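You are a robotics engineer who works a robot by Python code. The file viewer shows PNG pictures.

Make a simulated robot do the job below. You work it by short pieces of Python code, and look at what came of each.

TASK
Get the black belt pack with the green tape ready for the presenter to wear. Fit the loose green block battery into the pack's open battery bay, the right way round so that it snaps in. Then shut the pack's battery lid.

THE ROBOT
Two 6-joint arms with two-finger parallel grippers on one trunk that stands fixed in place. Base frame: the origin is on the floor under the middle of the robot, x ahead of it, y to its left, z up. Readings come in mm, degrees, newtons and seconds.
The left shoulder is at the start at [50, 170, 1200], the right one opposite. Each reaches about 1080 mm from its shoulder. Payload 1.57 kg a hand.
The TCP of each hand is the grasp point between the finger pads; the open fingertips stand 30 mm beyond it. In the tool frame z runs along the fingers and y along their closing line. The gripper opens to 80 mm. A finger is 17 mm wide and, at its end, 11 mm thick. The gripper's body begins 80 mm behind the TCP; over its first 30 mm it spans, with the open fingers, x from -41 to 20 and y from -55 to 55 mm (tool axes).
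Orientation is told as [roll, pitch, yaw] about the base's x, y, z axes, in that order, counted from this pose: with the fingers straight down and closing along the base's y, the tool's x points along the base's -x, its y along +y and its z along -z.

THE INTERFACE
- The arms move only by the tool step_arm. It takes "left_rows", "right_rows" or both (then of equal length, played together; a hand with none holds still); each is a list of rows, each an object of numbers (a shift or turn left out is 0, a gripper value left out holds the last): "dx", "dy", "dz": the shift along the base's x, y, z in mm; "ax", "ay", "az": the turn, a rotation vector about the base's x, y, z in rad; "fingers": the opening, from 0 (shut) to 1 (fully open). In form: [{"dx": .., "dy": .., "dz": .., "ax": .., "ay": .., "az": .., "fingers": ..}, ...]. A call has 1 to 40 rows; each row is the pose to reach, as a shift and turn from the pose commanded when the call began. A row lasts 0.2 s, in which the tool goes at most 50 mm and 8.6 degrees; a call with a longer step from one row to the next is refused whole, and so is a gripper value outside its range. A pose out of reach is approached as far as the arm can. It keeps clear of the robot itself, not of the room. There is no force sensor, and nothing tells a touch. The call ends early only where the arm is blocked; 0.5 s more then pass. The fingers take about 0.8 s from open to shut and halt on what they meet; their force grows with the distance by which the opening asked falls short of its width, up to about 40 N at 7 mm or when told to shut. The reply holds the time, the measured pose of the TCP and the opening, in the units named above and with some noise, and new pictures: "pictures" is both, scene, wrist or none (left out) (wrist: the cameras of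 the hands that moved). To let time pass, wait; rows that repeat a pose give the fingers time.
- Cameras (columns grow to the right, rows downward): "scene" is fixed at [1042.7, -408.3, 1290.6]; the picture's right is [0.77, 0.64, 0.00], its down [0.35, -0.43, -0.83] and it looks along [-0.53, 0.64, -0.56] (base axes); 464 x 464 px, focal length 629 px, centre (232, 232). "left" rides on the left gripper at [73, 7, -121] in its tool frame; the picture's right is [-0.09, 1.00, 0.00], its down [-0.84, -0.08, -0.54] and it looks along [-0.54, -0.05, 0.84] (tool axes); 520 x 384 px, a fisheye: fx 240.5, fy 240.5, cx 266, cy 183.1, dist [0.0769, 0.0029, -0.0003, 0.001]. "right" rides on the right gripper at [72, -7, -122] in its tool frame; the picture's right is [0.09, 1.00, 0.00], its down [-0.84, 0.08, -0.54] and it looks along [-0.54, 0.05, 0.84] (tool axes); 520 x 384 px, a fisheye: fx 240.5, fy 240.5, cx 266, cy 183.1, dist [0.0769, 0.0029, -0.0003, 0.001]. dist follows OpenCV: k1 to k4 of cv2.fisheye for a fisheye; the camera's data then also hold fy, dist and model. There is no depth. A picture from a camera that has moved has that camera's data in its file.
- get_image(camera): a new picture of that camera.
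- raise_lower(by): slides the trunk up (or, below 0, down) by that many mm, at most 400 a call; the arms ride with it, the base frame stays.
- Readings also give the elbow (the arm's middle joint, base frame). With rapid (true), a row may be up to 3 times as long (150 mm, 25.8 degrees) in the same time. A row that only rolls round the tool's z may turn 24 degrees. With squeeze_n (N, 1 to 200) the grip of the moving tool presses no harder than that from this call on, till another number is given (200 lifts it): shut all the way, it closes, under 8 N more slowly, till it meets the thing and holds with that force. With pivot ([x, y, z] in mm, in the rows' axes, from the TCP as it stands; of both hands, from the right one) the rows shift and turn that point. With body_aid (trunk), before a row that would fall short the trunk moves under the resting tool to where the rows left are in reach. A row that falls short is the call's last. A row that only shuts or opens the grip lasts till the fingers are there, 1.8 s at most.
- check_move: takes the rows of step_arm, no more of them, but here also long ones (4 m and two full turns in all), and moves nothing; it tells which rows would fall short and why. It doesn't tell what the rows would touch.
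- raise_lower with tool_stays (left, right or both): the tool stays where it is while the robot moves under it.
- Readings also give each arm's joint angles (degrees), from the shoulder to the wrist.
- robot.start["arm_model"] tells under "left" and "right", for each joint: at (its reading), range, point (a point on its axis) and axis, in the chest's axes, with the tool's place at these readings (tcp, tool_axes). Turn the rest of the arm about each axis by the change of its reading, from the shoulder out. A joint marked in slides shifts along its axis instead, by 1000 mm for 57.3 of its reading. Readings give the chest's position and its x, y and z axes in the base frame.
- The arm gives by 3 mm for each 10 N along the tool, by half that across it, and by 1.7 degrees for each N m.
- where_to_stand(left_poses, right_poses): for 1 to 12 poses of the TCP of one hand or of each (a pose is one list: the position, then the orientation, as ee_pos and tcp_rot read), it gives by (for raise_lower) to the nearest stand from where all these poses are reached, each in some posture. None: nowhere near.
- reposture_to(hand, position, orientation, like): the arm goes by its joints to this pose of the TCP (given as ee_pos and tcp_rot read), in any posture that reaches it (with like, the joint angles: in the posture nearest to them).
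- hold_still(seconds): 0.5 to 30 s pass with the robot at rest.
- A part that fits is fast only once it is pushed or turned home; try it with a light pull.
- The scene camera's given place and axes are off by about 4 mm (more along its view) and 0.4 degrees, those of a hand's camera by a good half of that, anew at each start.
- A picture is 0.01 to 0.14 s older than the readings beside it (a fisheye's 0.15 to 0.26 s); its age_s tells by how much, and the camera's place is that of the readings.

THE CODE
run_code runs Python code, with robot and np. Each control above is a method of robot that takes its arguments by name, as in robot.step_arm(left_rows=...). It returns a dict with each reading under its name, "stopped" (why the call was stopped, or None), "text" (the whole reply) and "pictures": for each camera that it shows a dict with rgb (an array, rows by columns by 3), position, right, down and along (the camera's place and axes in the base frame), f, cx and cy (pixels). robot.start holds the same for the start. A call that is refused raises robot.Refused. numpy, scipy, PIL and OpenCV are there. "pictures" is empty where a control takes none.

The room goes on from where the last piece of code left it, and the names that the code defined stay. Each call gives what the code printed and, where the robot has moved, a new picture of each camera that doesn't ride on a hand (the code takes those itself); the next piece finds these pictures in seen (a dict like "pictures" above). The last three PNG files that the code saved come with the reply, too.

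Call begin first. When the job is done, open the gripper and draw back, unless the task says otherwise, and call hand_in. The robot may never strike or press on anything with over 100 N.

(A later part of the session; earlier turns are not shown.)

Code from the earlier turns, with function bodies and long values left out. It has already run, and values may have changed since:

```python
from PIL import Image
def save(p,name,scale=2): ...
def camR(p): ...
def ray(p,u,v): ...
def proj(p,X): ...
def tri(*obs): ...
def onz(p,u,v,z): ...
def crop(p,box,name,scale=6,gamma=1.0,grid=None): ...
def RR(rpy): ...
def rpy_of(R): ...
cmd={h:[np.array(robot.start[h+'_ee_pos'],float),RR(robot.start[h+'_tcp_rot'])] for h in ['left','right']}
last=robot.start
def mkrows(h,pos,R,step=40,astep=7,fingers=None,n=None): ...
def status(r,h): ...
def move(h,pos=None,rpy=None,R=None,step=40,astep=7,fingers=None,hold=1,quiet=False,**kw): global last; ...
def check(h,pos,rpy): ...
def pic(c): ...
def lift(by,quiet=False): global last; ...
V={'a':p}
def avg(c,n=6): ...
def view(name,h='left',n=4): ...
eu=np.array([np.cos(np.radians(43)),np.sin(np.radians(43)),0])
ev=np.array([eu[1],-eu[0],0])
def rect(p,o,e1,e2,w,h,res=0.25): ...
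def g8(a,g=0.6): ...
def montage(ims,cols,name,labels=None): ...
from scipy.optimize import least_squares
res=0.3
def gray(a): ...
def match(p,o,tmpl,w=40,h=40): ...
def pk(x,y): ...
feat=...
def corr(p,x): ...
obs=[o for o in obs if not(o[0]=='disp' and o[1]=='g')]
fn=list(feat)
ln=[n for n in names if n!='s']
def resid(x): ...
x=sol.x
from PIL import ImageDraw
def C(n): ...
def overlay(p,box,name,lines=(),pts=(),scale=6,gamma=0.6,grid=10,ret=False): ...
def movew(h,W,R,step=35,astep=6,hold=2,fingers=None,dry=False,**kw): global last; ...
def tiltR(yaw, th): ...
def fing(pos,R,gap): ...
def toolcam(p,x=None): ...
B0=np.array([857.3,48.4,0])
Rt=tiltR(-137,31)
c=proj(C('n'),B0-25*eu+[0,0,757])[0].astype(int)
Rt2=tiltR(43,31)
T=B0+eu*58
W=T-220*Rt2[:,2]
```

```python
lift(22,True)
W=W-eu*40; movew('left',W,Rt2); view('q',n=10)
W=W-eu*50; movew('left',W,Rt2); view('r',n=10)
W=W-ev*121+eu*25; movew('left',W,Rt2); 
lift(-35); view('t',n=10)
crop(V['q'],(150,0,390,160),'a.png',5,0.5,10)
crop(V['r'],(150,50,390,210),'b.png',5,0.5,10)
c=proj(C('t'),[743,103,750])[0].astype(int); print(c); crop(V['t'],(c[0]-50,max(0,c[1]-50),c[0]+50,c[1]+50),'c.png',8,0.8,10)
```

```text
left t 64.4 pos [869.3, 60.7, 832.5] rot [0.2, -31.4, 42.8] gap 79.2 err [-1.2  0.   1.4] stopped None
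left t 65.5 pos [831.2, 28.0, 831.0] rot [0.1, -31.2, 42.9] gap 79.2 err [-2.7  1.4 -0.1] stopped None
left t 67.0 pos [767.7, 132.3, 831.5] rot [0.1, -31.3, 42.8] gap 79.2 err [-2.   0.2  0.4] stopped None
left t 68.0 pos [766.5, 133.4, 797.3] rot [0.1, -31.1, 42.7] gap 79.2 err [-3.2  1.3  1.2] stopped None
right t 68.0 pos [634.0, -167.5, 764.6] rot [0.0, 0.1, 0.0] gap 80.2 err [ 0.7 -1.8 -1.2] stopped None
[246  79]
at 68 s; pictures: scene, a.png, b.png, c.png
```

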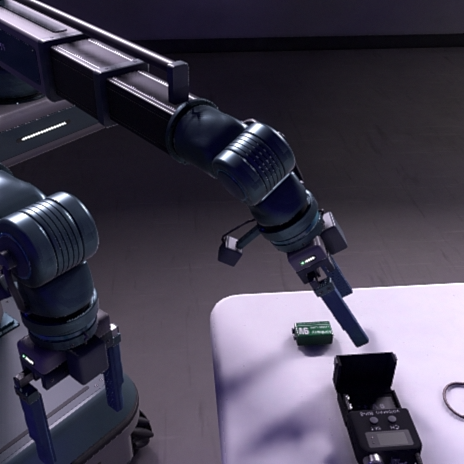

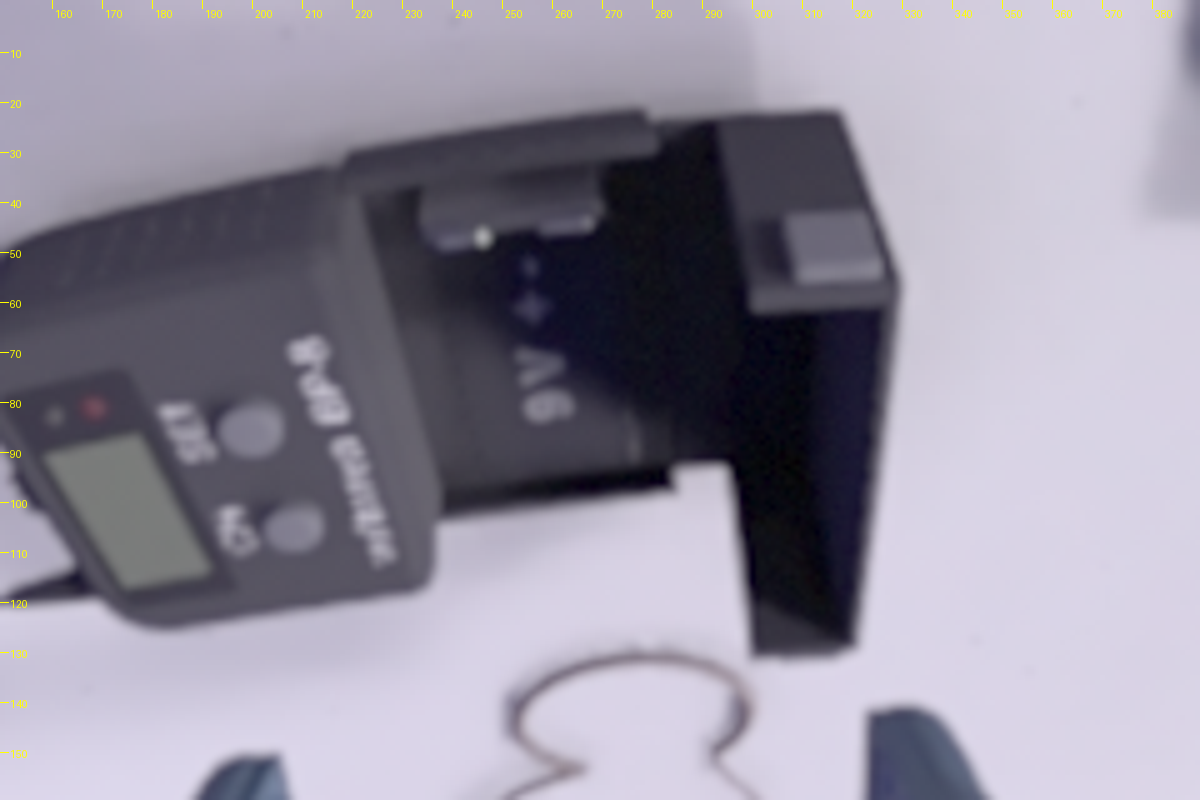

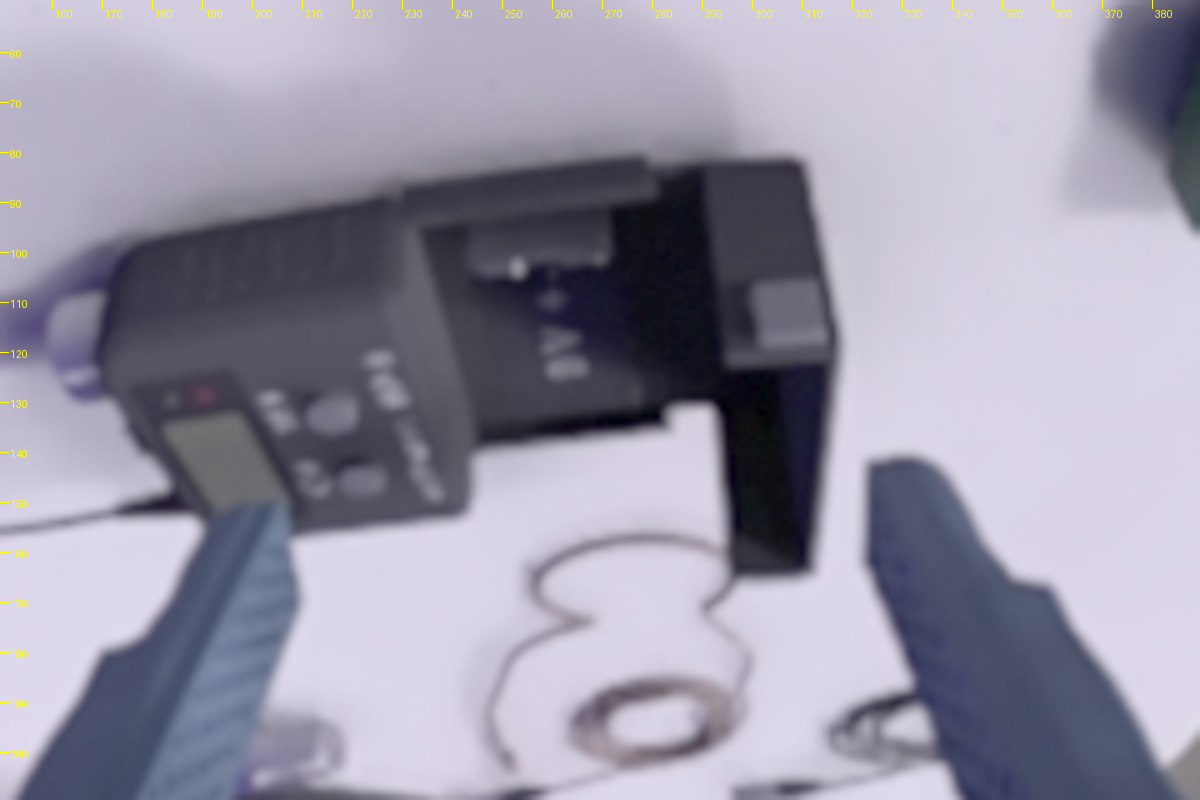

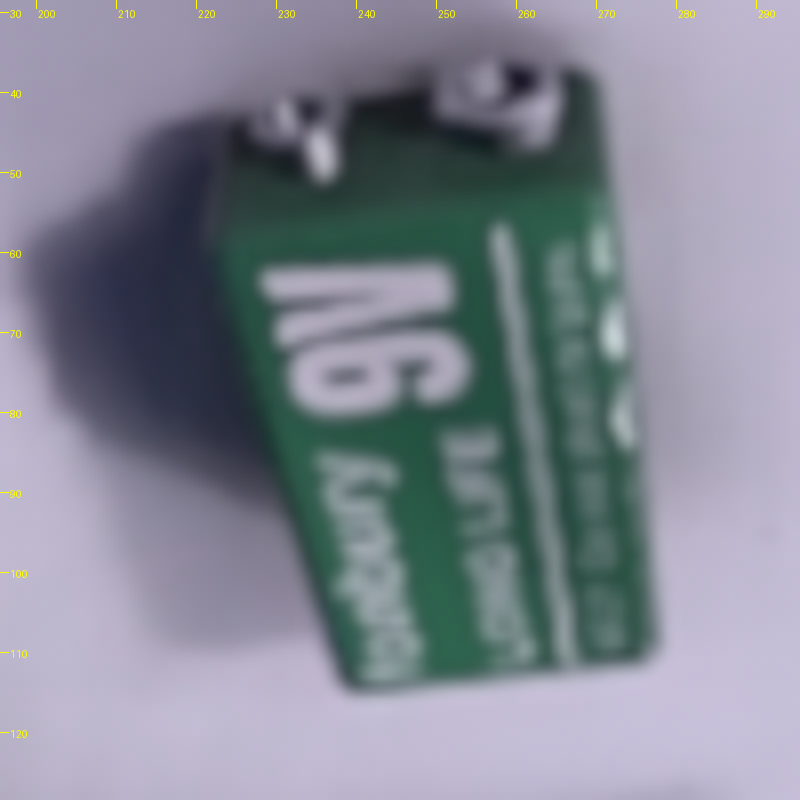

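```python
lift(60,True)
F0={f:x[12+3*i:15+3*i].copy() for i,f in enumerate(fn)}
new=list('nopqrt')
tm={f:gray(rect(C(feat[f][0]),F0[f],eu,ev,feat[f][2],feat[f][3],res)) for f in fn}
for f in fn:
    for n in new:
        uv,sc=match(C(n),F0[f],tm[f],feat[f][2]+6,feat[f][3]+6)
        ok=sc>0.85 and 12<uv[1]<260
        print(f,n,uv.round(1),(uv-proj(C(n),F0[f])[0]).round(1),round(sc,2),ok)
        if ok: obs.append((f,n,uv))
ln=ln+new
x0=np.r_[x,np.zeros(6*len(new))]
sol=least_squares(resid,x0); x=sol.x
cov=np.linalg.inv(sol.jac.T@sol.jac); sd=np.sqrt(np.diag(cov))
print('left',x[:6].round(2),sd[:6].round(2)); print('scene',x[6:12].round(2),sd[6:12].round(2))
for i,f in enumerate(fn): print(f,x[12+3*i:15+3*i].round(1),sd[12+3*i:15+3*i].round(1))
print(x[12+3*len(fn):].reshape(-1,6).round(2)[-6:]); print('rms px',0.3*np.sqrt(np.mean(sol.fun[:2*len(obs)]**2)))
XL=x[:6].copy();XS=x[6:12].copy();DV=dict(zip(ln,x[12+3*len(fn):].reshape(-1,6)))
F0={f:x[12+3*i:15+3*i].copy() for i,f in enumerate(fn)}
```

```text
btn1 n [339.   52.7] [ 1.  -0.8] 0.94 True
btn1 o [328.6  98.6] [-3.2  2.9] 0.9 True
btn1 p [171.   56.2] [0.9 1.5] 0.9 True
btn1 q [200.6  85.6] [2.5 0. ] 0.9 True
btn1 r [216.3 132.4] [1.4 1.4] 0.87 True
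btn1 t [ 69.1 168.5] [-0.6  0.7] 0.52 False
btn2 n [344.5  13.7] [ 0.9 -0.7] 0.87 True
btn2 o [333.1  69.5] [-3.5  2.8] 0.93 True
btn2 p [184.7  85.2] [1.2 1.6] 0.92 True
btn2 q [208.7 105.4] [ 2.3 -0.2] 0.91 True
btn2 r [222.2 146.3] [1.5 1.9] 0.88 True
btn2 t [ 83.6 179.5] [-1.1  1.2] 0.59 False
disp n [392.3  31.4] [1.1 2.5] 0.86 True
disp o [374.4  78.8] [-3.1  3.5] 0.95 True
disp p [141.9  82. ] [-0.   0.8] 0.96 True
disp q [175.7 102.1] [ 1.7 -0.9] 0.96 True
disp r [194.9 142.2] [0.6 0.1] 0.88 True
disp t [ 61.7 175.9] [-1.4 -0.4] 0.65 False
bat n [102.2 127.2] [-1.8  0.4] 0.93 True
bat o [122.2 148.1] [-1.5  1.3] 0.9 True
bat p [491.7 -53.3] [ 6.8 -4.2] 0.0 False
bat q [438.3   5.9] [0.4 4.6] 0.47 False
bat r [411.8  64.4] [1.  1.9] 0.94 True
bat t [241.7  70.6] [-1.  -1.2] 0.97 True
floor n [250.9   5.6] [-0.3  6. ] 0.09 False
floor o [255.4  50. ] [-2.9  3.2] 0.96 True
floor p [250.9  48.1] [1.4 0.8] 0.95 True
floor q [257.4  76.5] [ 1.5 -0. ] 0.99 True
floor r [261.4 120.1] [0.9 1.2] 0.98 True
floor t [126.3 151.3] [4.6 1.5] 0.16 False
left [ 0.32 -1.62 -1.   -0.06  0.27 -0.39] [0.34 0.64 0.5  0.11 0.1  0.1 ]
scene [-2.04 -1.93  8.78 -0.01 -0.11 -0.01] [2.86 2.96 2.54 0.2  0.19 0.25]
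btn1 [875.2  15.5 773.3] [0.2 0.2 0.7]
btn2 [888.8  28.8 773.5] [0.2 0.2 0.7]
disp [899.4   7.8 772.6] [0.2 0.2 0.7]
bat [736.3  95.2 756.8] [0.3 0.3 0.7]
floor [862.7  53.8 750.2] [0.2 0.2 0.7]
[[-0.08 -0.14  0.9  -0.    0.11 -0.03]
 [ 1.36 -0.62 -0.74  0.04  0.07 -0.01]
 [-0.2  -0.5   0.28  0.01 -0.01  0.  ]
 [-0.75  0.57 -0.37 -0.03 -0.04 -0.04]
 [-0.46 -0.34 -0.25  0.03 -0.02 -0.05]
 [ 0.31  0.75  0.4  -0.05  0.02  0.  ]]
rms px 0.23696027622453356
at 69 s; pictures: scene
```

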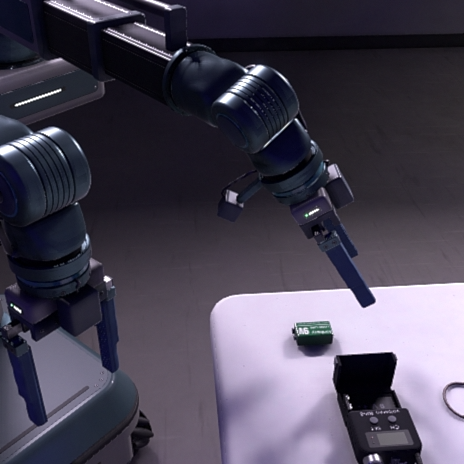

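```python
obs=[o for o in obs if not(o[0]=='disp' and o[1]=='n')]
sol=least_squares(resid,x); x=sol.x; print('rms px',0.3*np.sqrt(np.mean(sol.fun[:2*len(obs)]**2)), x[:6].round(2))
XL=x[:6].copy();XS=x[6:12].copy();DV=dict(zip(ln,x[12+3*len(fn):].reshape(-1,6)))
F0={f:x[12+3*i:15+3*i].copy() for i,f in enumerate(fn)}
def setframe(yaw,o):
    global eu,ev,B0,PY
    PY=yaw; eu=np.array([np.cos(np.radians(yaw)),np.sin(np.radians(yaw)),0]); ev=np.array([eu[1],-eu[0],0]); B0=np.array([o[0],o[1],0.])
setframe(44,[857.3,48.4])
def U(X): X=np.array(X,float)-B0; return np.array([X@eu,X@ev,X[2]]).round(1)
def Wd(u,v,z): return B0+eu*u+ev*v+[0,0,z]
def T3(nm,*o):
    X,e=tri(*[(C(n),u,v) for n,u,v in o]); print(nm,U(X),e); return X
for f in fn: print(f,U(F0[f]))
cq=lambda x,y:('q',150+x/5-.5,y/5-.5); cr=lambda x,y:('r',150+x/5-.5,50+y/5-.5); cp=lambda x,y:('p',200+x/7-.5,y/7-.5)
co=lambda x,y:('o',180+x/8-.5,20+y/8-.5); cn=lambda x,y:('n',188+x/8-.5,5+y/8-.5)
T3('contact1',co(571,700),cn(467,522),cq(567,226))
T3('contact2',co(735,684),cn(662,497),cq(465,240))
T3('plate1',co(522,735),cn(410,568),cq(604,213),cr(612,258))
T3('plate2',co(800,712),cn(742,530),cq(420,222),cr(467,265))
T3('-u wall top',co(443,714),cn(316,568),cq(660,148),cr(660,188))
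T3('-u wall bot',cq(645,108),cr(648,156))
T3('+u wall top',cq(678,491),cr(670,428),cp(612,552),('o',209.5,13.5))
T3('+u wall top2',cq(440,522),cr(475,447),cp(175,607),('o',291,6))
T3('lid -u top out',cq(900,285),cr(840,345),('o',197,158))
T3('lid -u top in',cq(750,305),cr(725,360),('o',220,155.5))
T3('lid +u top in',cq(752,657),cr(735,575),cp(757,840),('o',179,73))
T3('lid +u top out',cq(857,648),cr(815,572),cp(958,820),('o',142,76))
T3('lid -u bot out',cq(840,110),cr(803,160))
T3('lid -u bot in',cq(718,118),cr(703,165))
T3('lid +u bot out',('o',162,27),('b',222,91))
crop(V['o'],(130,0,330,170),'a.png',6,0.45,10)
```

```text
rms px 0.18689347555761093 [ 0.38 -1.68 -0.83 -0.06  0.25 -0.39]
btn1 [-10.   36.  773.3]
btn2 [  9.   35.9 773.5]
disp [  2.3  58.5 772.2]
bat [ -54.5 -117.7  756.7]
floor [ 7.700e+00 -1.000e-01  7.501e+02]
contact1 [-25.4  -7.1 760.1] [0.1, 0.1, 0.0]
contact2 [-25.2   5.5 760.2] [0.2, 0.1, 0.2]
plate1 [-27.4 -11.3 761.7] [0.3, 0.3, 0.5, 0.5]
plate2 [-28.3  10.6 760.7] [0.4, 0.3, 0.7, 0.7]
-u wall top [-32.4 -19.2 753.7] [0.6, 0.4, 0.7, 0.7]
-u wall bot [-33.9 -18.3 747. ] [0.1, 0.1]
+u wall top [ 32.  -19.5 750.9] [0.3, 0.1, 0.5, 0.7]
+u wall top2 [ 31.5  19.6 752.4] [0.4, 0.6, 0.8, 0.8]
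lid -u top out [-33.5 -41.4 788.5] [0.4, 0.2, 0.6]
lid -u top in [-32.1 -25.9 789. ] [0.2, 0.3, 0.4]
lid +u top in [ 27.9 -27.5 789.3] [0.5, 1.3, 0.9, 0.2]
lid +u top out [ 29.2 -43.1 788.4] [0.3, 0.4, 0.5, 0.0]
lid -u bot out [-33.9 -42.2 750.7] [0.1, 0.1]
lid -u bot in [-32.7 -27.  748.9] [0.2, 0.2]
lid +u bot out [ 29.6 -44.4 749.1] [0.2, 0.2]
at 69 s; pictures: a.png
```

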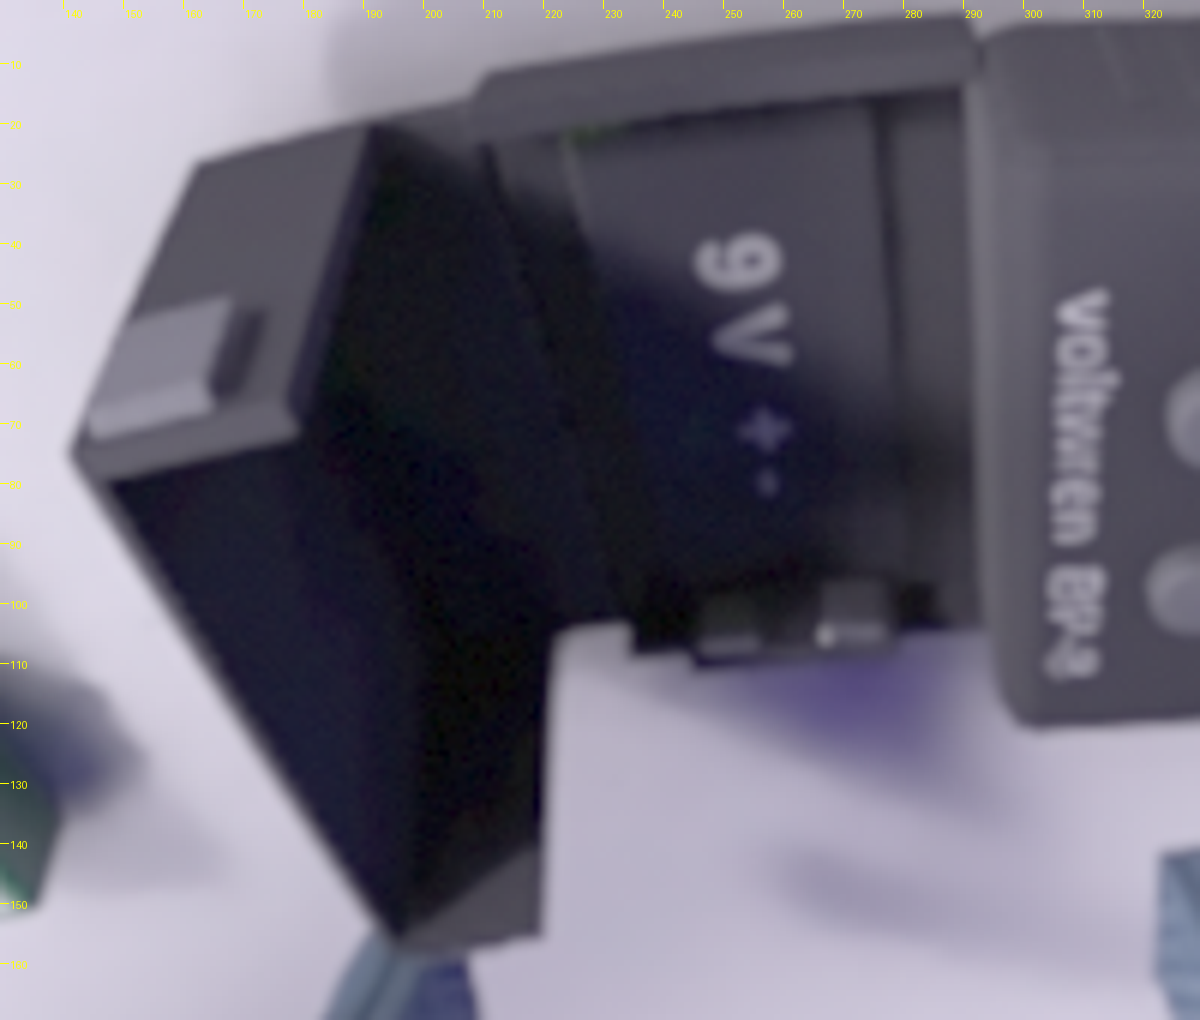

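```python
def rimg(p,o,w,h,res=0.15,g=0.5,gain=1,tick=5,e1=None,e2=None,uv0=None):
    e1=eu if e1 is None else e1; e2=ev if e2 is None else e2
    im=Image.fromarray(g8(rect(p,o,e1,e2,w,h,res)*gain,g)); d=ImageDraw.Draw(im)
    u0,v0=U(o)[:2] if uv0 is None else uv0
    for t in range(int(np.ceil((u0-w/2)/tick))*tick,int(u0+w/2)+1,tick):
        X=(t-u0+w/2)/res; d.line([(X,0),(X,10 if t%10==0 else 5)],fill=(255,255,0))
        if t%10==0: d.text((X+2,10),str(t),fill=(255,255,0))
    for t in range(int(np.ceil((v0-h/2)/tick))*tick,int(v0+h/2)+1,tick):
        Y=(t-v0+h/2)/res; d.line([(0,Y),(10 if t%10==0 else 5,Y)],fill=(255,255,0))
        if t%10==0: d.text((12,Y-5),str(t),fill=(255,255,0))
    return np.array(im)
nn=['o','p','q','c','k','h']
montage([rimg(C(n),Wd(0,0,750.1),80,60,0.11,0.6,3) for n in nn],2,'a.png',nn)
```

```text
at 69 s; pictures: a.png
```

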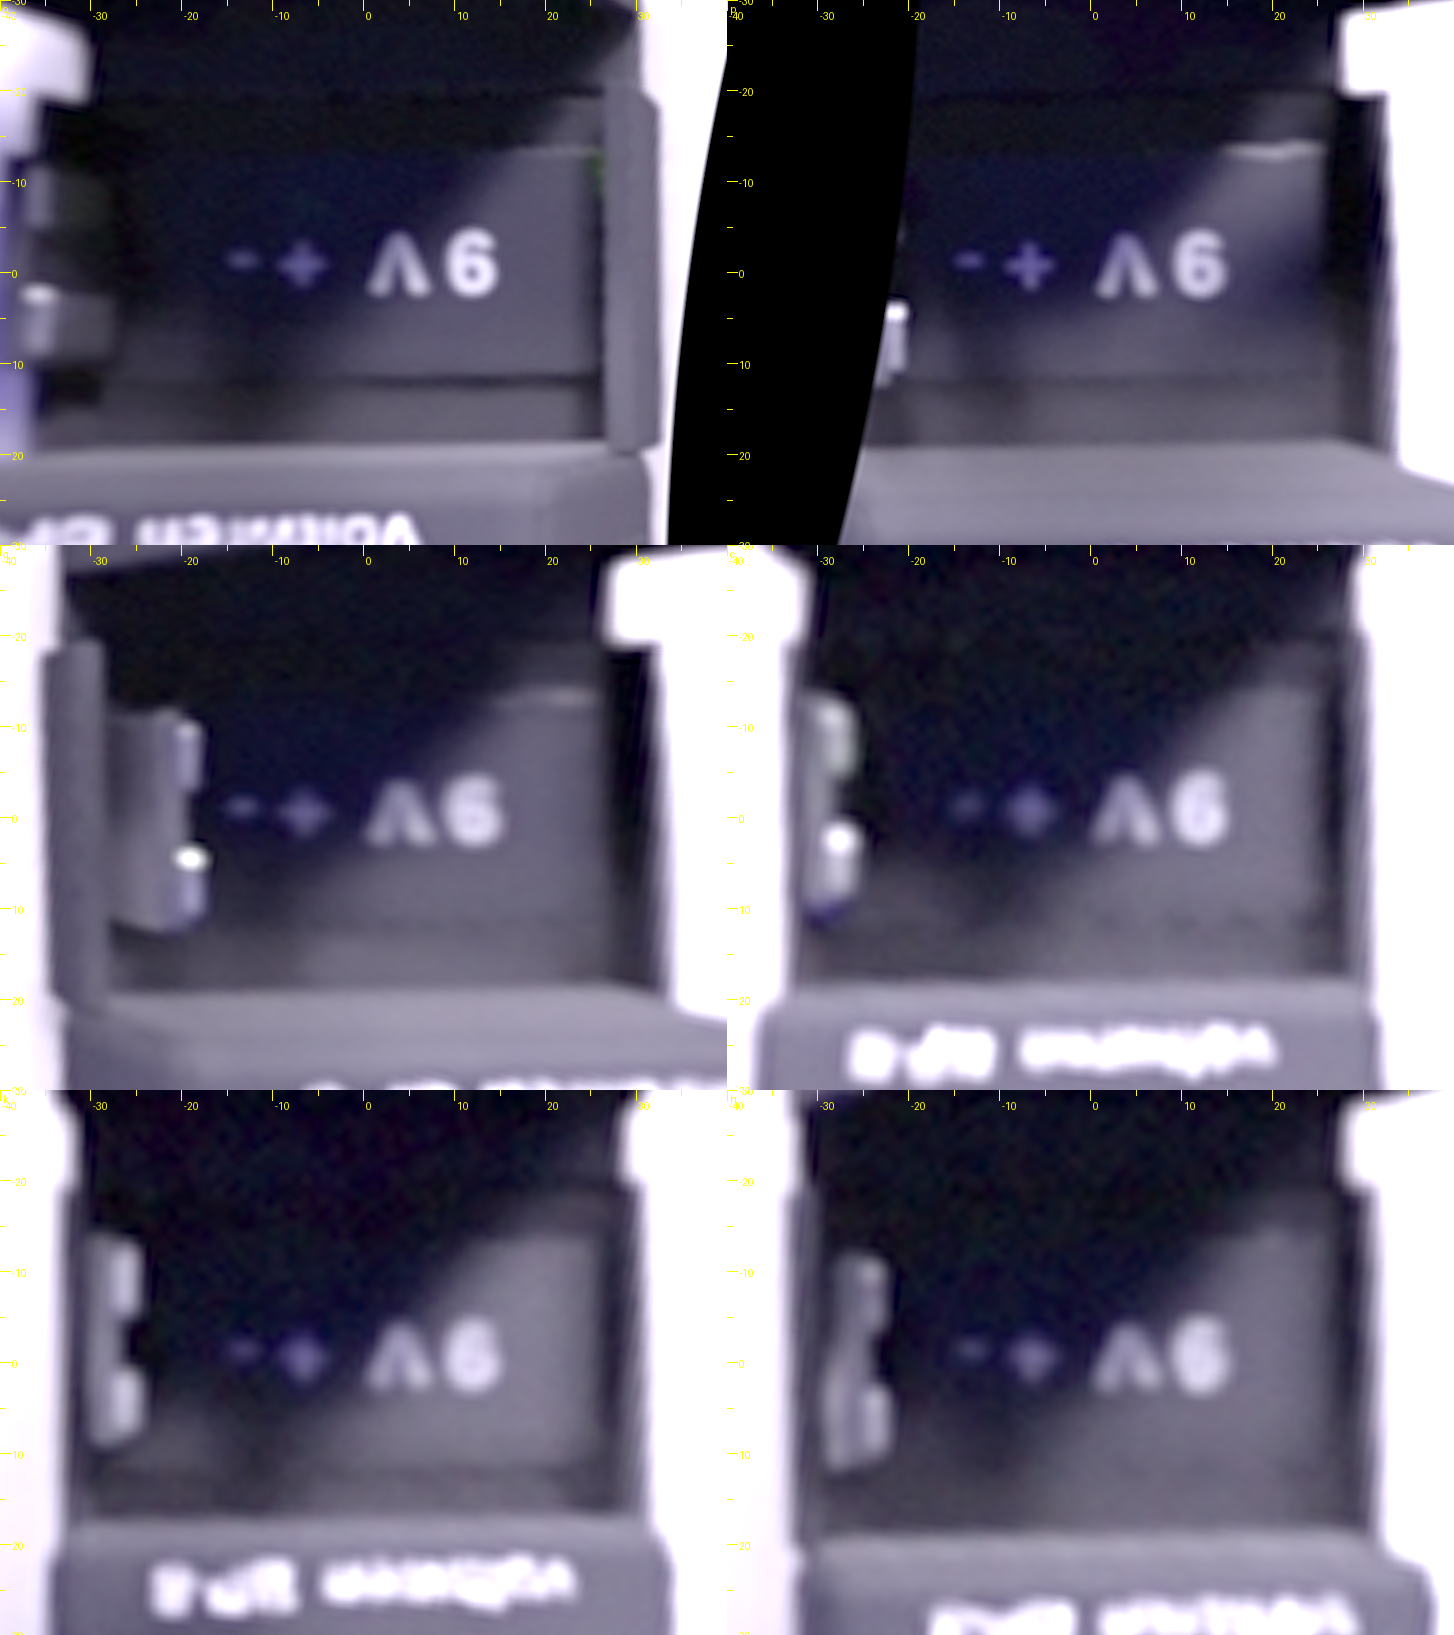

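```python
nn=['t','f','h','e']
montage([rimg(C(n),Wd(-41,-120,756.7),70,50,0.1,0.8,1.2) for n in nn],2,'a.png',nn)
# end face of the battery, upright plane
montage([rimg(C('t'),Wd(uu,-120,748),44,30,0.07,0.6,1.5,e1=ev,e2=np.array([0,0,-1.]),uv0=(-120,-748)) for uu in (-63,-66)],2,'b.png',['u=-63','u=-66'])
```

```text
at 69 s; pictures: a.png, b.png
```

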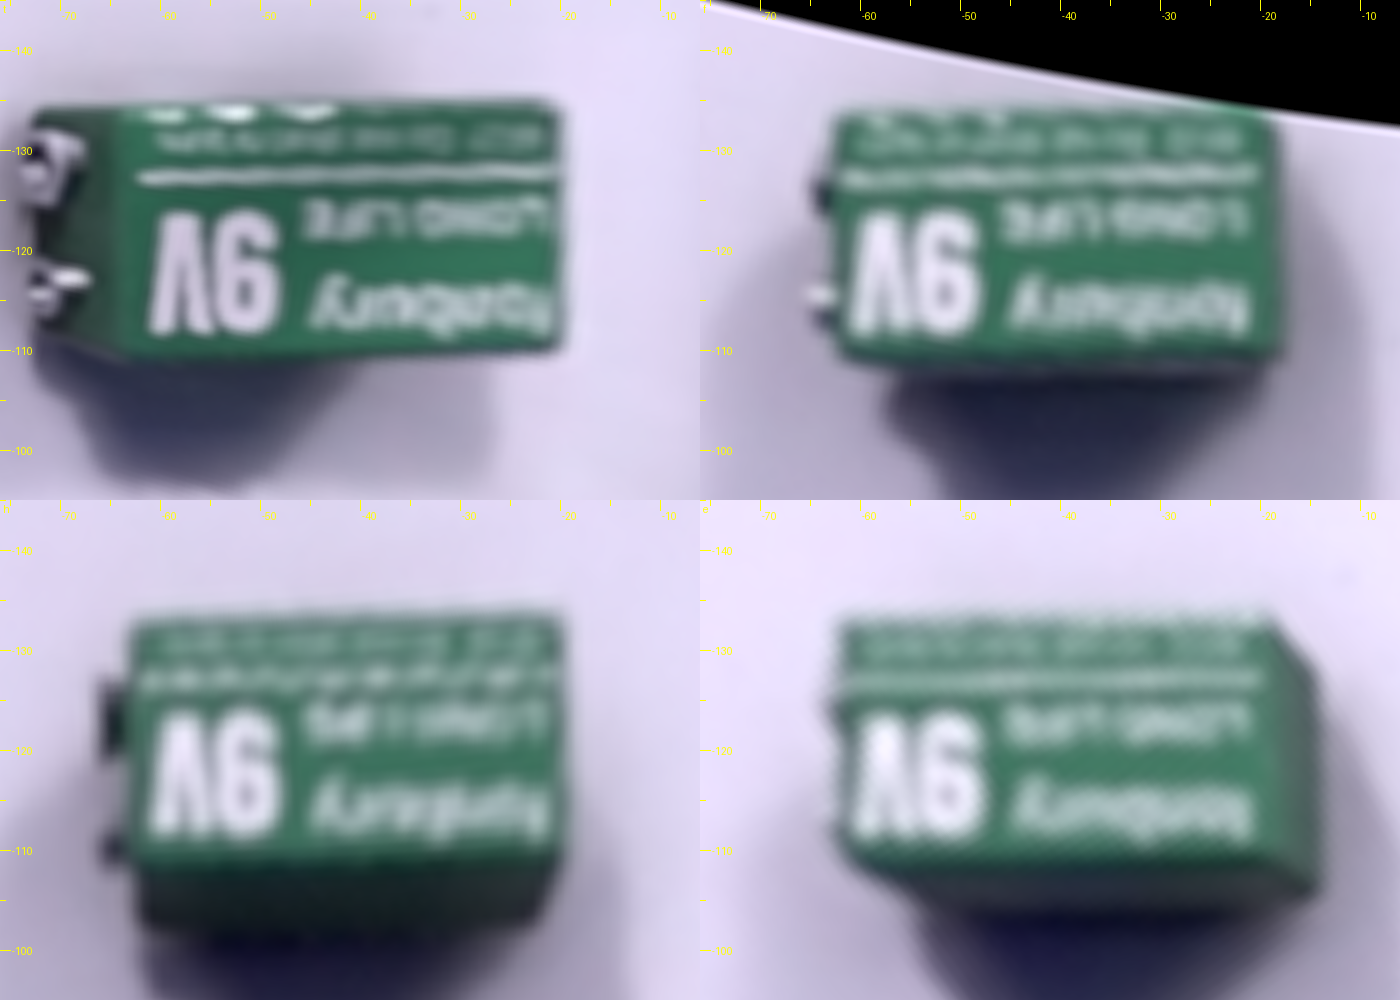

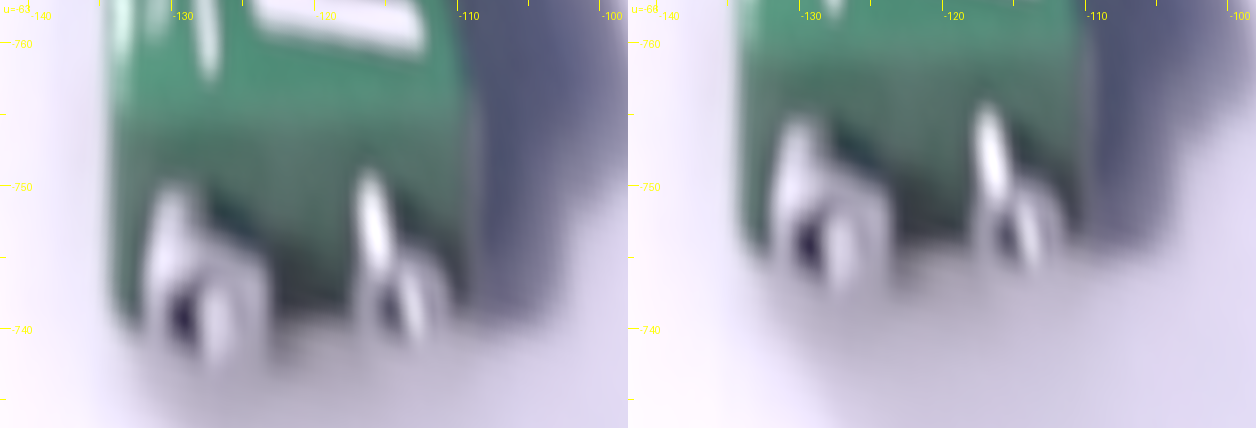

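```python
print('table edge',[U(onz(C('c'),u,v,740)) for u,v in [(150,211),(300,208),(450,192)]], [U(onz(C('c'),u,v,740)) for u,v in [(40,15),(70,120),(100,185)]])
lift(30,True)
movew('left',[600,330],RR([0,0,0]))
movew('left',[470,450],RR([0,0,0]))
Rr=tiltR(44,75); T=Wd(-90,-10,0); W=T-220*Rr[:,2]
movew('right',cmd['right'][0][:2],RR([0,0,44]))
movew('right',W,Rr,dry=True)
movew('right',W,Rr)
print(cmd); save(pic('right'),'a.png',1); save(pic('left'),'b.png',1)
```

```text
table edge [array([-161.2, -157.2,  740. ]), array([-174.3,   45.1,  740. ]), array([-174.3,  266.4,  740. ])] [array([ 108.5, -215. ,  740. ]), array([ -17.6, -220.1,  740. ]), array([-112.1, -218.5,  740. ])]
left t 73.5 pos [597.7, 329.6, 855.1] rot [-0.1, -0.3, 0.0] gap 79.2 err [-2.3 -0.4  0.4] stopped None
left t 74.3 pos [561.8, 362.9, 855.2] rot [-0.1, -0.3, 0.0] gap 79.2 err [ 91.8 -87.1   0.5] stopped None
clock: 74.3
left_ee_pos: [561.8, 362.9, 855.2]
left_tcp_rot: [-0.1, -0.3, 0.0]
left_finger_gap: 79.2
left_joint angles: [20.8, 0.0, 3.9, 4.4, 0.2, -89.7, -20.8]
left_elbow: [465.6, 329.0, 1075.6]
left hand out of reach, approached as far as the arm can: row 2 (row 2: the arm can't take that pose from this posture; short by 10.0 mm and 0.0 degrees)
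right_ee_pos: [634.8, -166.3, 855.1]
right_tcp_rot: [0.0, 0.2, 0.0]
right_finger_gap: 80.2
right_joint angles: [-0.3, 0.0, 5.3, 5.3, 0.0, -90.0, 0.3]
right_elbow: [532.9, -169.3, 1073.6]
left joints allow a turn about the tool's z of: [150.0, -190.0]
trunk travel left (down, up): [-582.0, 388.0]
chest position: [0.7, 0.8, 1074.9]
chest axes: [[1.0, -0.0001, -0.0013], [0.0001, 1.0, -0.0003], [0.0013, 0.0003, 1.0]]
right t 76.3 pos [634.9, -168.0, 855.5] rot [0.0, 0.2, 43.9] gap 80.2 err [ 1.6 -2.3 -0.3] stopped None
every row is in reach
right t 80.1 pos [786.3, -7.6, 1018.4] rot [1.0, -75.1, 42.8] gap 80.2 err [ 0.7 -0.7 -0.5] stopped None
{'left': [array([561.8, 362.9, 855.2]), array([[-9.99986292e-01,  9.13847620e-06,  5.23595586e-03],
       [-8.47032947e-22,  9.99998477e-01, -1.74532837e-03],
       [-5.23596383e-03, -1.74530444e-03, -9.99984769e-01]])], 'right': [array([ 785.61283426,   -6.92585534, 1018.859475  ]), array([[-0.18617884, -0.69465837,  0.69482889],
       [-0.17979082,  0.7193398 ,  0.67098846],
       [-0.96592583,  0.        , -0.25881905]])]}
at 80 s; pictures: scene, a.png, b.png
```

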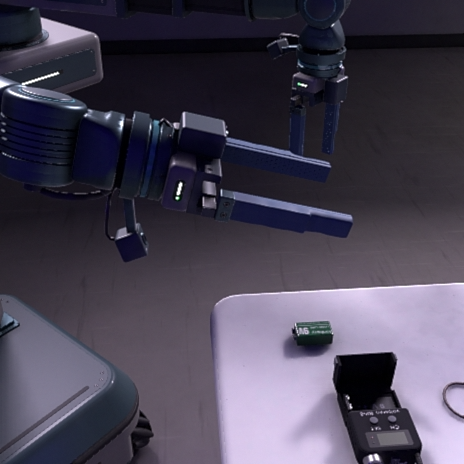

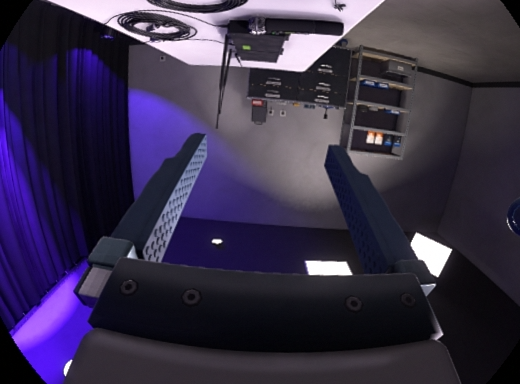

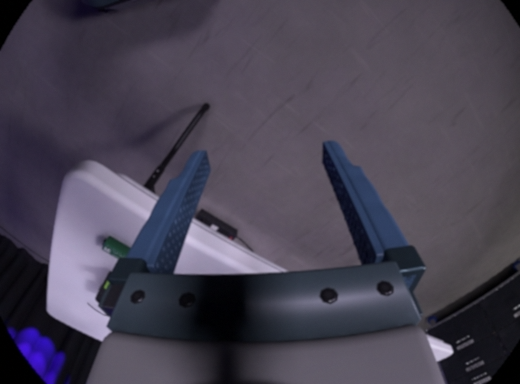

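```python
lift(-150); lift(-50)
q=avg('right',8); V['R1']=q; print(q['position'],U(q['position']))
save({'rgb':g8(q['rgb'],0.7)},'a.png')
im=rimg(q,Wd(-15,10,760),140,70,0.1,0.6,1.2,e1=-ev*-1,e2=np.array([0,0,-1.]),uv0=(10,-760)); Image.fromarray(im).save('b.png')
```

```text
left t 82.3 pos [561.8, 362.3, 704.2] rot [-0.1, -0.3, 0.1] gap 79.2 err [ 0.  -0.6 -1. ] stopped None
right t 82.3 pos [786.2, -8.6, 869.7] rot [0.9, -75.2, 42.9] gap 80.2 err [ 0.6 -1.7  0.8] stopped None
left t 83.3 pos [562.0, 363.3, 652.9] rot [-0.1, -0.3, 0.1] gap 79.2 err [ 0.2  0.4 -2.3] stopped None
right t 83.3 pos [785.9, -6.9, 817.2] rot [1.0, -75.2, 42.7] gap 80.2 err [ 0.3  0.  -1.7] stopped None
[ 692.2 -107.5  778.3] [-227.1   -2.5  778.3]
at 83 s; pictures: scene, a.png, b.png
```

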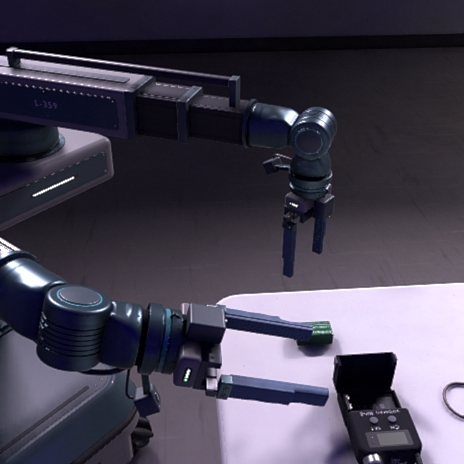

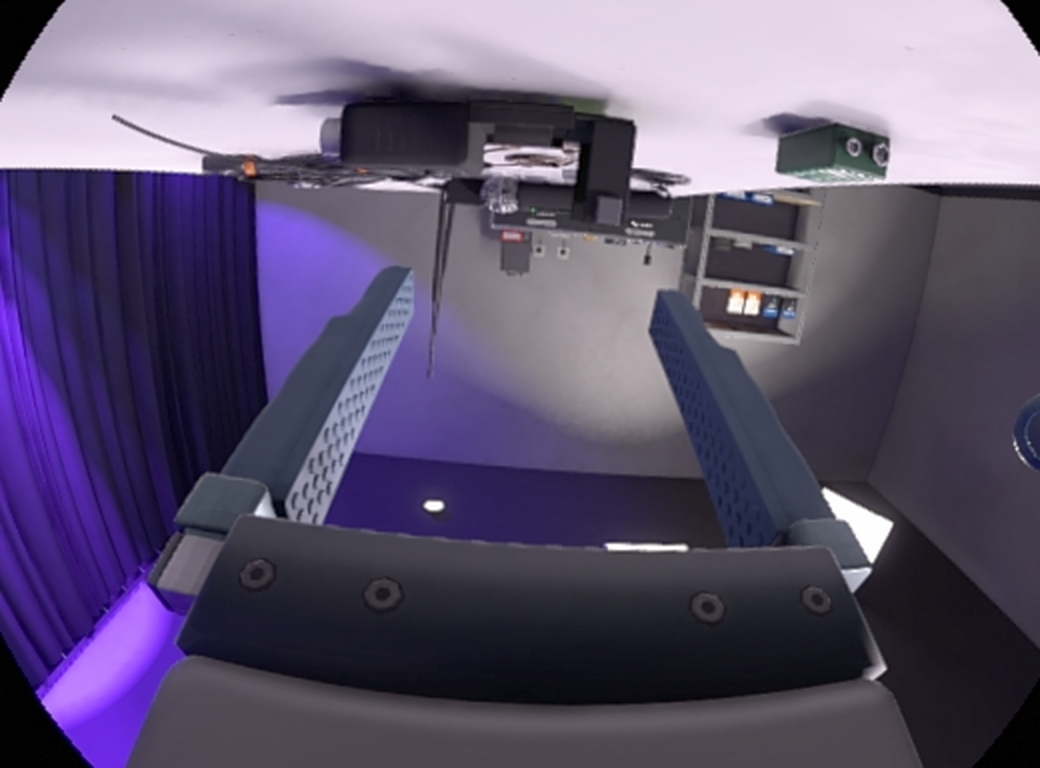

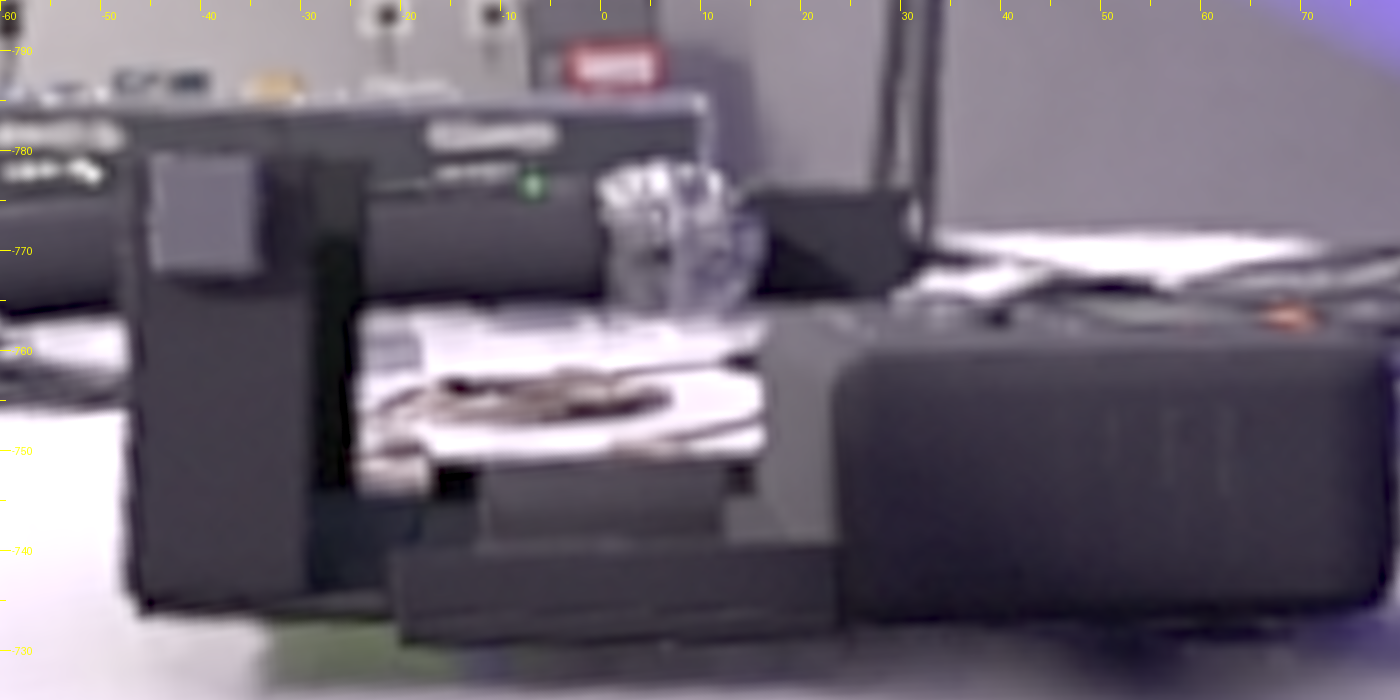

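```python
r=robot.hold_still(seconds=1); print(r['text'])
q2=avg('right',8); V['R2']=q2; print(q2['position'],U(q2['position']),q2['age_s'],camR(q2))
im=rimg(q2,Wd(-32,-20,760),240,70,0.16,0.6,1.2,e1=ev,e2=np.array([0,0,-1.]),uv0=(-20,-760))
im1=rimg(q,Wd(-32,-20,760),240,70,0.16,0.6,1.2,e1=ev,e2=np.array([0,0,-1.]),uv0=(-20,-760))
montage([im1,im],1,'b.png')
```

```text
clock: 84.3
left_ee_pos: [562.4, 362.1, 655.7]
left_tcp_rot: [-0.1, -0.3, 0.0]
left_finger_gap: 79.2
left_joint angles: [20.7, 0.0, 3.9, 4.4, 0.2, -89.7, -20.7]
left_elbow: [464.7, 325.7, 877.5]
right_ee_pos: [786.9, -6.8, 819.6]
right_tcp_rot: [1.0, -75.2, 42.7]
right_finger_gap: 80.2
right_joint angles: [-1.5, 0.0, 5.2, 5.2, 68.6, -44.4, -74.1]
right_elbow: [532.5, -157.4, 878.0]
trunk travel left (down, up): [-382.0, 588.0]
chest position: [0.5, -0.4, 876.3]
chest axes: [[1.0, 0.0, -0.0012], [0.0, 1.0, -0.0003], [0.0012, 0.0003, 1.0]]
[ 693.2 -107.8  780.3] [-226.5   -1.6  780.3] 0.167 [[-0.7064 -0.2744  0.6524]
 [ 0.7027 -0.1624  0.6926]
 [-0.0841  0.9478  0.3076]]
at 84 s; pictures: scene, b.png
```

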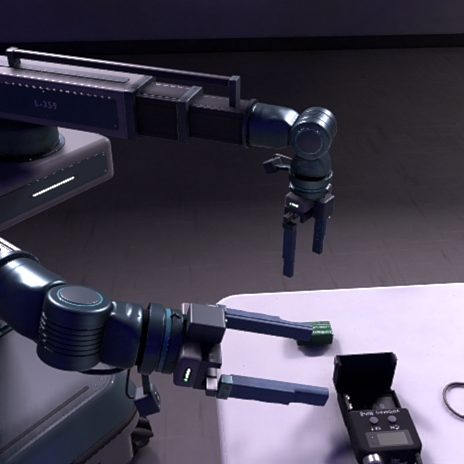

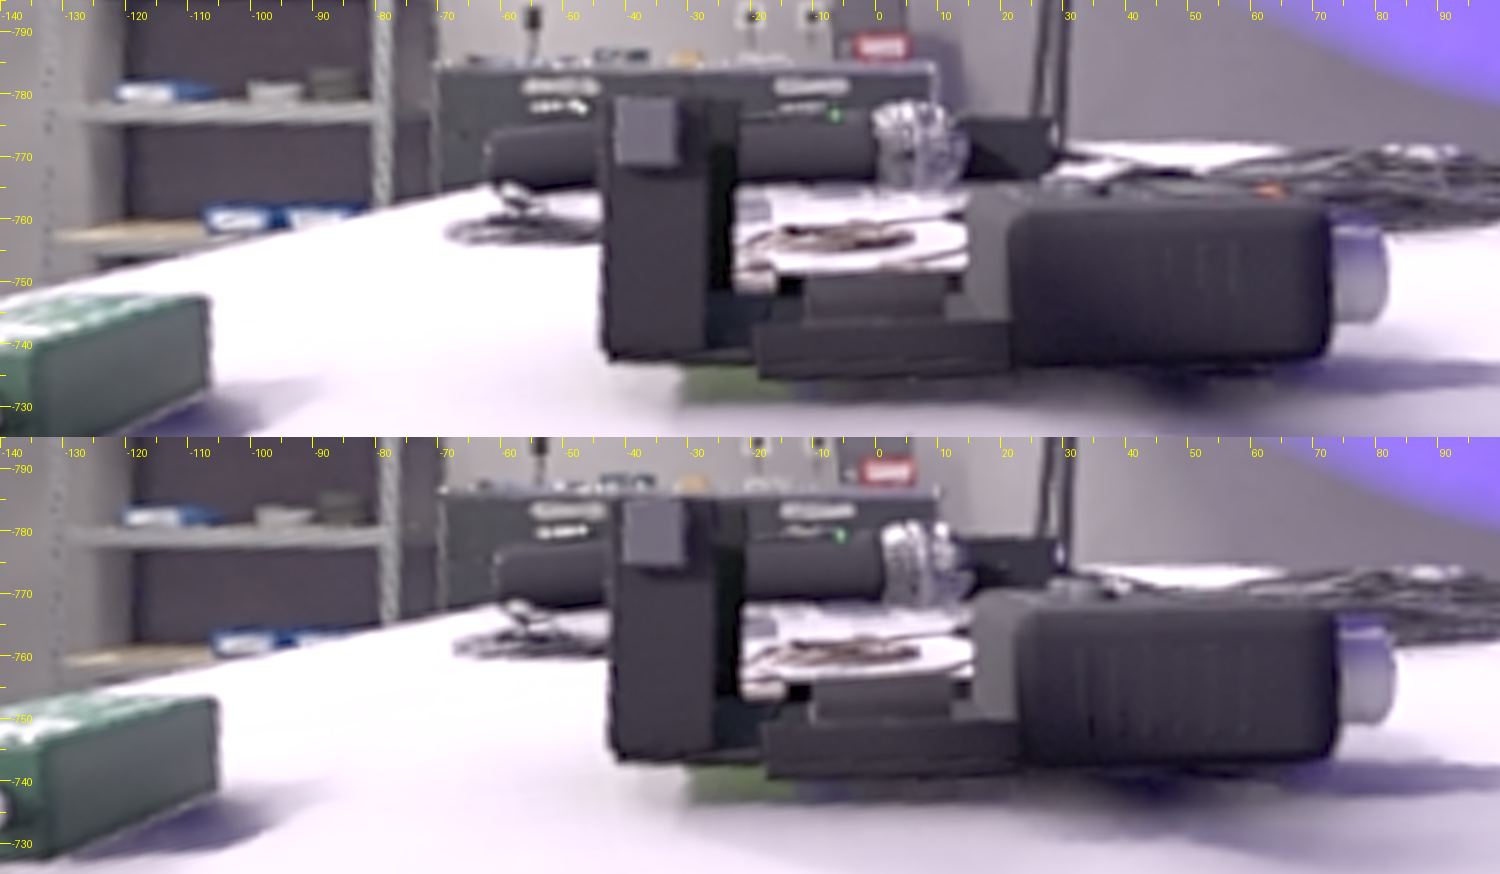

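```python
def view(name,h='left',n=6,wait=0.8):
    global last
    if wait: last=robot.hold_still(seconds=wait)
    q=avg(h,n); V[name]=q; return q
lift(-28)
q=view('R3','right',10); print(U(q['position']))
ims=[rimg(q,Wd(uu,15,750),150,50,0.11,0.55,1.3,e1=ev,e2=np.array([0,0,-1.]),uv0=(15,-750)) for uu in (-32,-12)]
montage(ims,1,'b.png')
```

```text
left t 85.3 pos [562.2, 362.2, 628.9] rot [-0.1, -0.3, 0.1] gap 79.2 err [ 0.4 -0.7  1.7] stopped None
right t 85.3 pos [786.8, -7.8, 790.8] rot [1.0, -75.2, 42.7] gap 80.2 err [ 1.2 -0.9 -0.1] stopped None
[-225.1   -1.4  751.7]
at 86 s; pictures: scene, b.png
```

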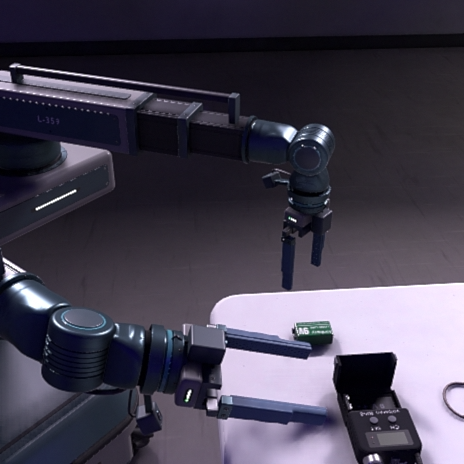

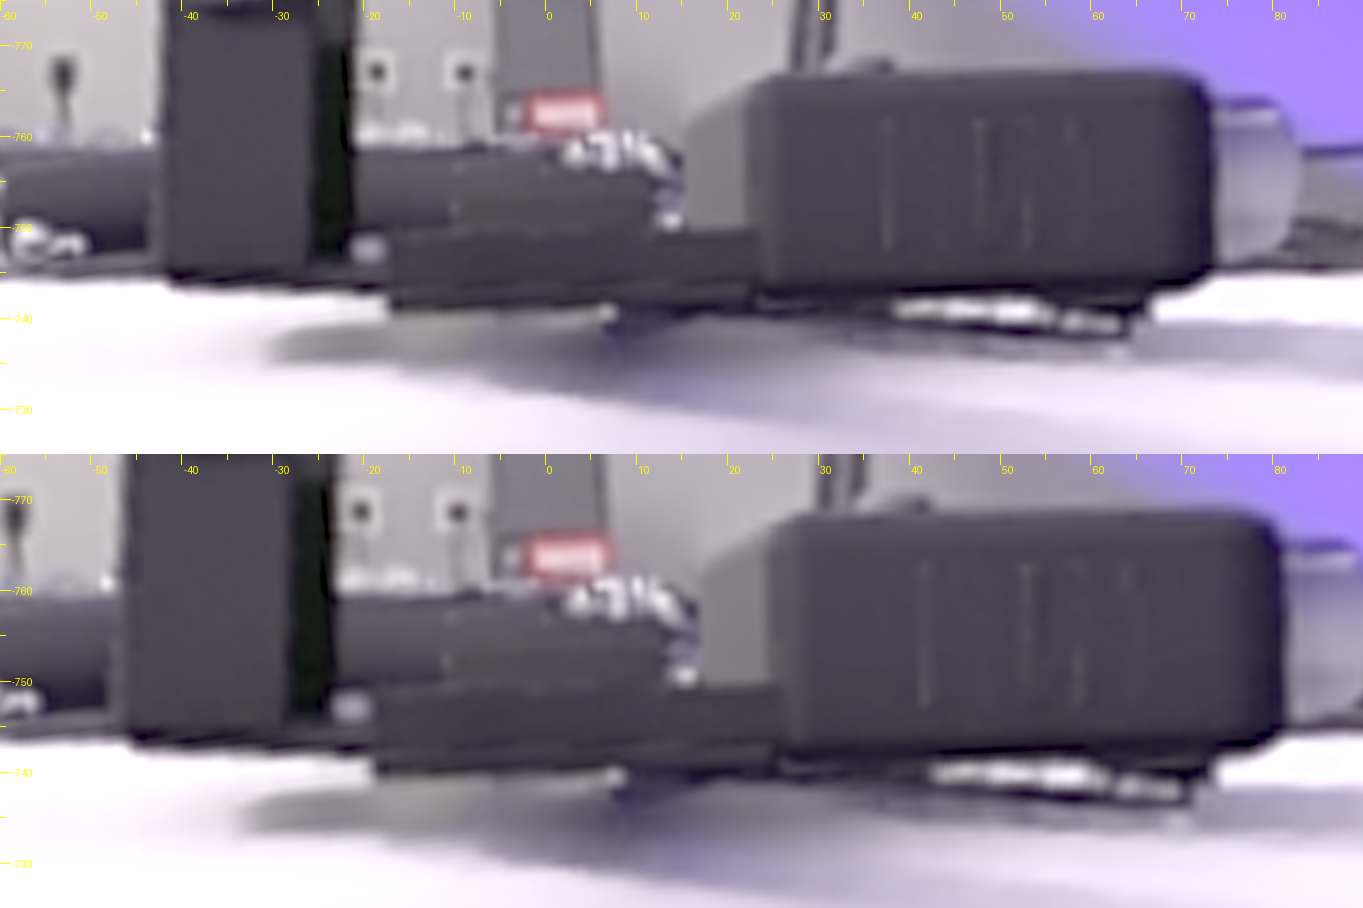

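```python
lift(240)
BY=44.8; bc=Wd(-41,-121.7,757)
bu=np.array([np.cos(np.radians(BY)),np.sin(np.radians(BY)),0]); bv=np.array([bu[1],-bu[0],0])
Wr=Wd(-290,-40,0); d=bc-Wr; hd=np.degrees(np.arctan2(d[1],d[0])); print(Wr,hd)
movew('right',Wr,tiltR(hd,36),dry=True)
movew('right',Wr,tiltR(hd,36))
G0=bc+bv*4
movew('left',[700,250],RR([0,0,-20]),fingers=0.8)
movew('left',G0,RR([0,0,BY-90]),fingers=0.8)
q=view('u'); status(last,'left'); save({'rgb':g8(q['rgb'],0.8)},'a.png'); save(pic('right'),'b.png')
```

```text
left t 89.1 pos [562.2, 363.0, 868.0] rot [-0.1, -0.2, 0.1] gap 79.2 err [0.4 0.1 0.8] stopped None
right t 89.1 pos [787.4, -8.5, 1031.0] rot [0.9, -75.1, 42.8] gap 80.2 err [ 1.8 -1.6  0.1] stopped None
[ 620.90512308 -124.27733542    0.        ] 62.165307347792464
every row is in reach
right t 91.4 pos [682.5, -11.4, 911.2] rot [0.2, -36.5, 61.8] gap 80.2 err [ 1.2 -1.5  1.4] stopped None
left t 93.2 pos [701.0, 250.0, 867.1] rot [-0.1, 0.2, -19.6] gap 64.4 err [ 1.   0.  -0.1] stopped None
left t 94.8 pos [746.8, 103.0, 867.2] rot [0.0, 0.4, -45.4] gap 64.4 err [ 0.7 -1.6  0. ] stopped None
left t 95.6 pos [746.8, 103.3, 867.2] rot [0.0, 0.3, -45.3] gap 64.4 err [ 0.7 -1.3  0. ] stopped None
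at 96 s; pictures: scene, a.png, b.png
```

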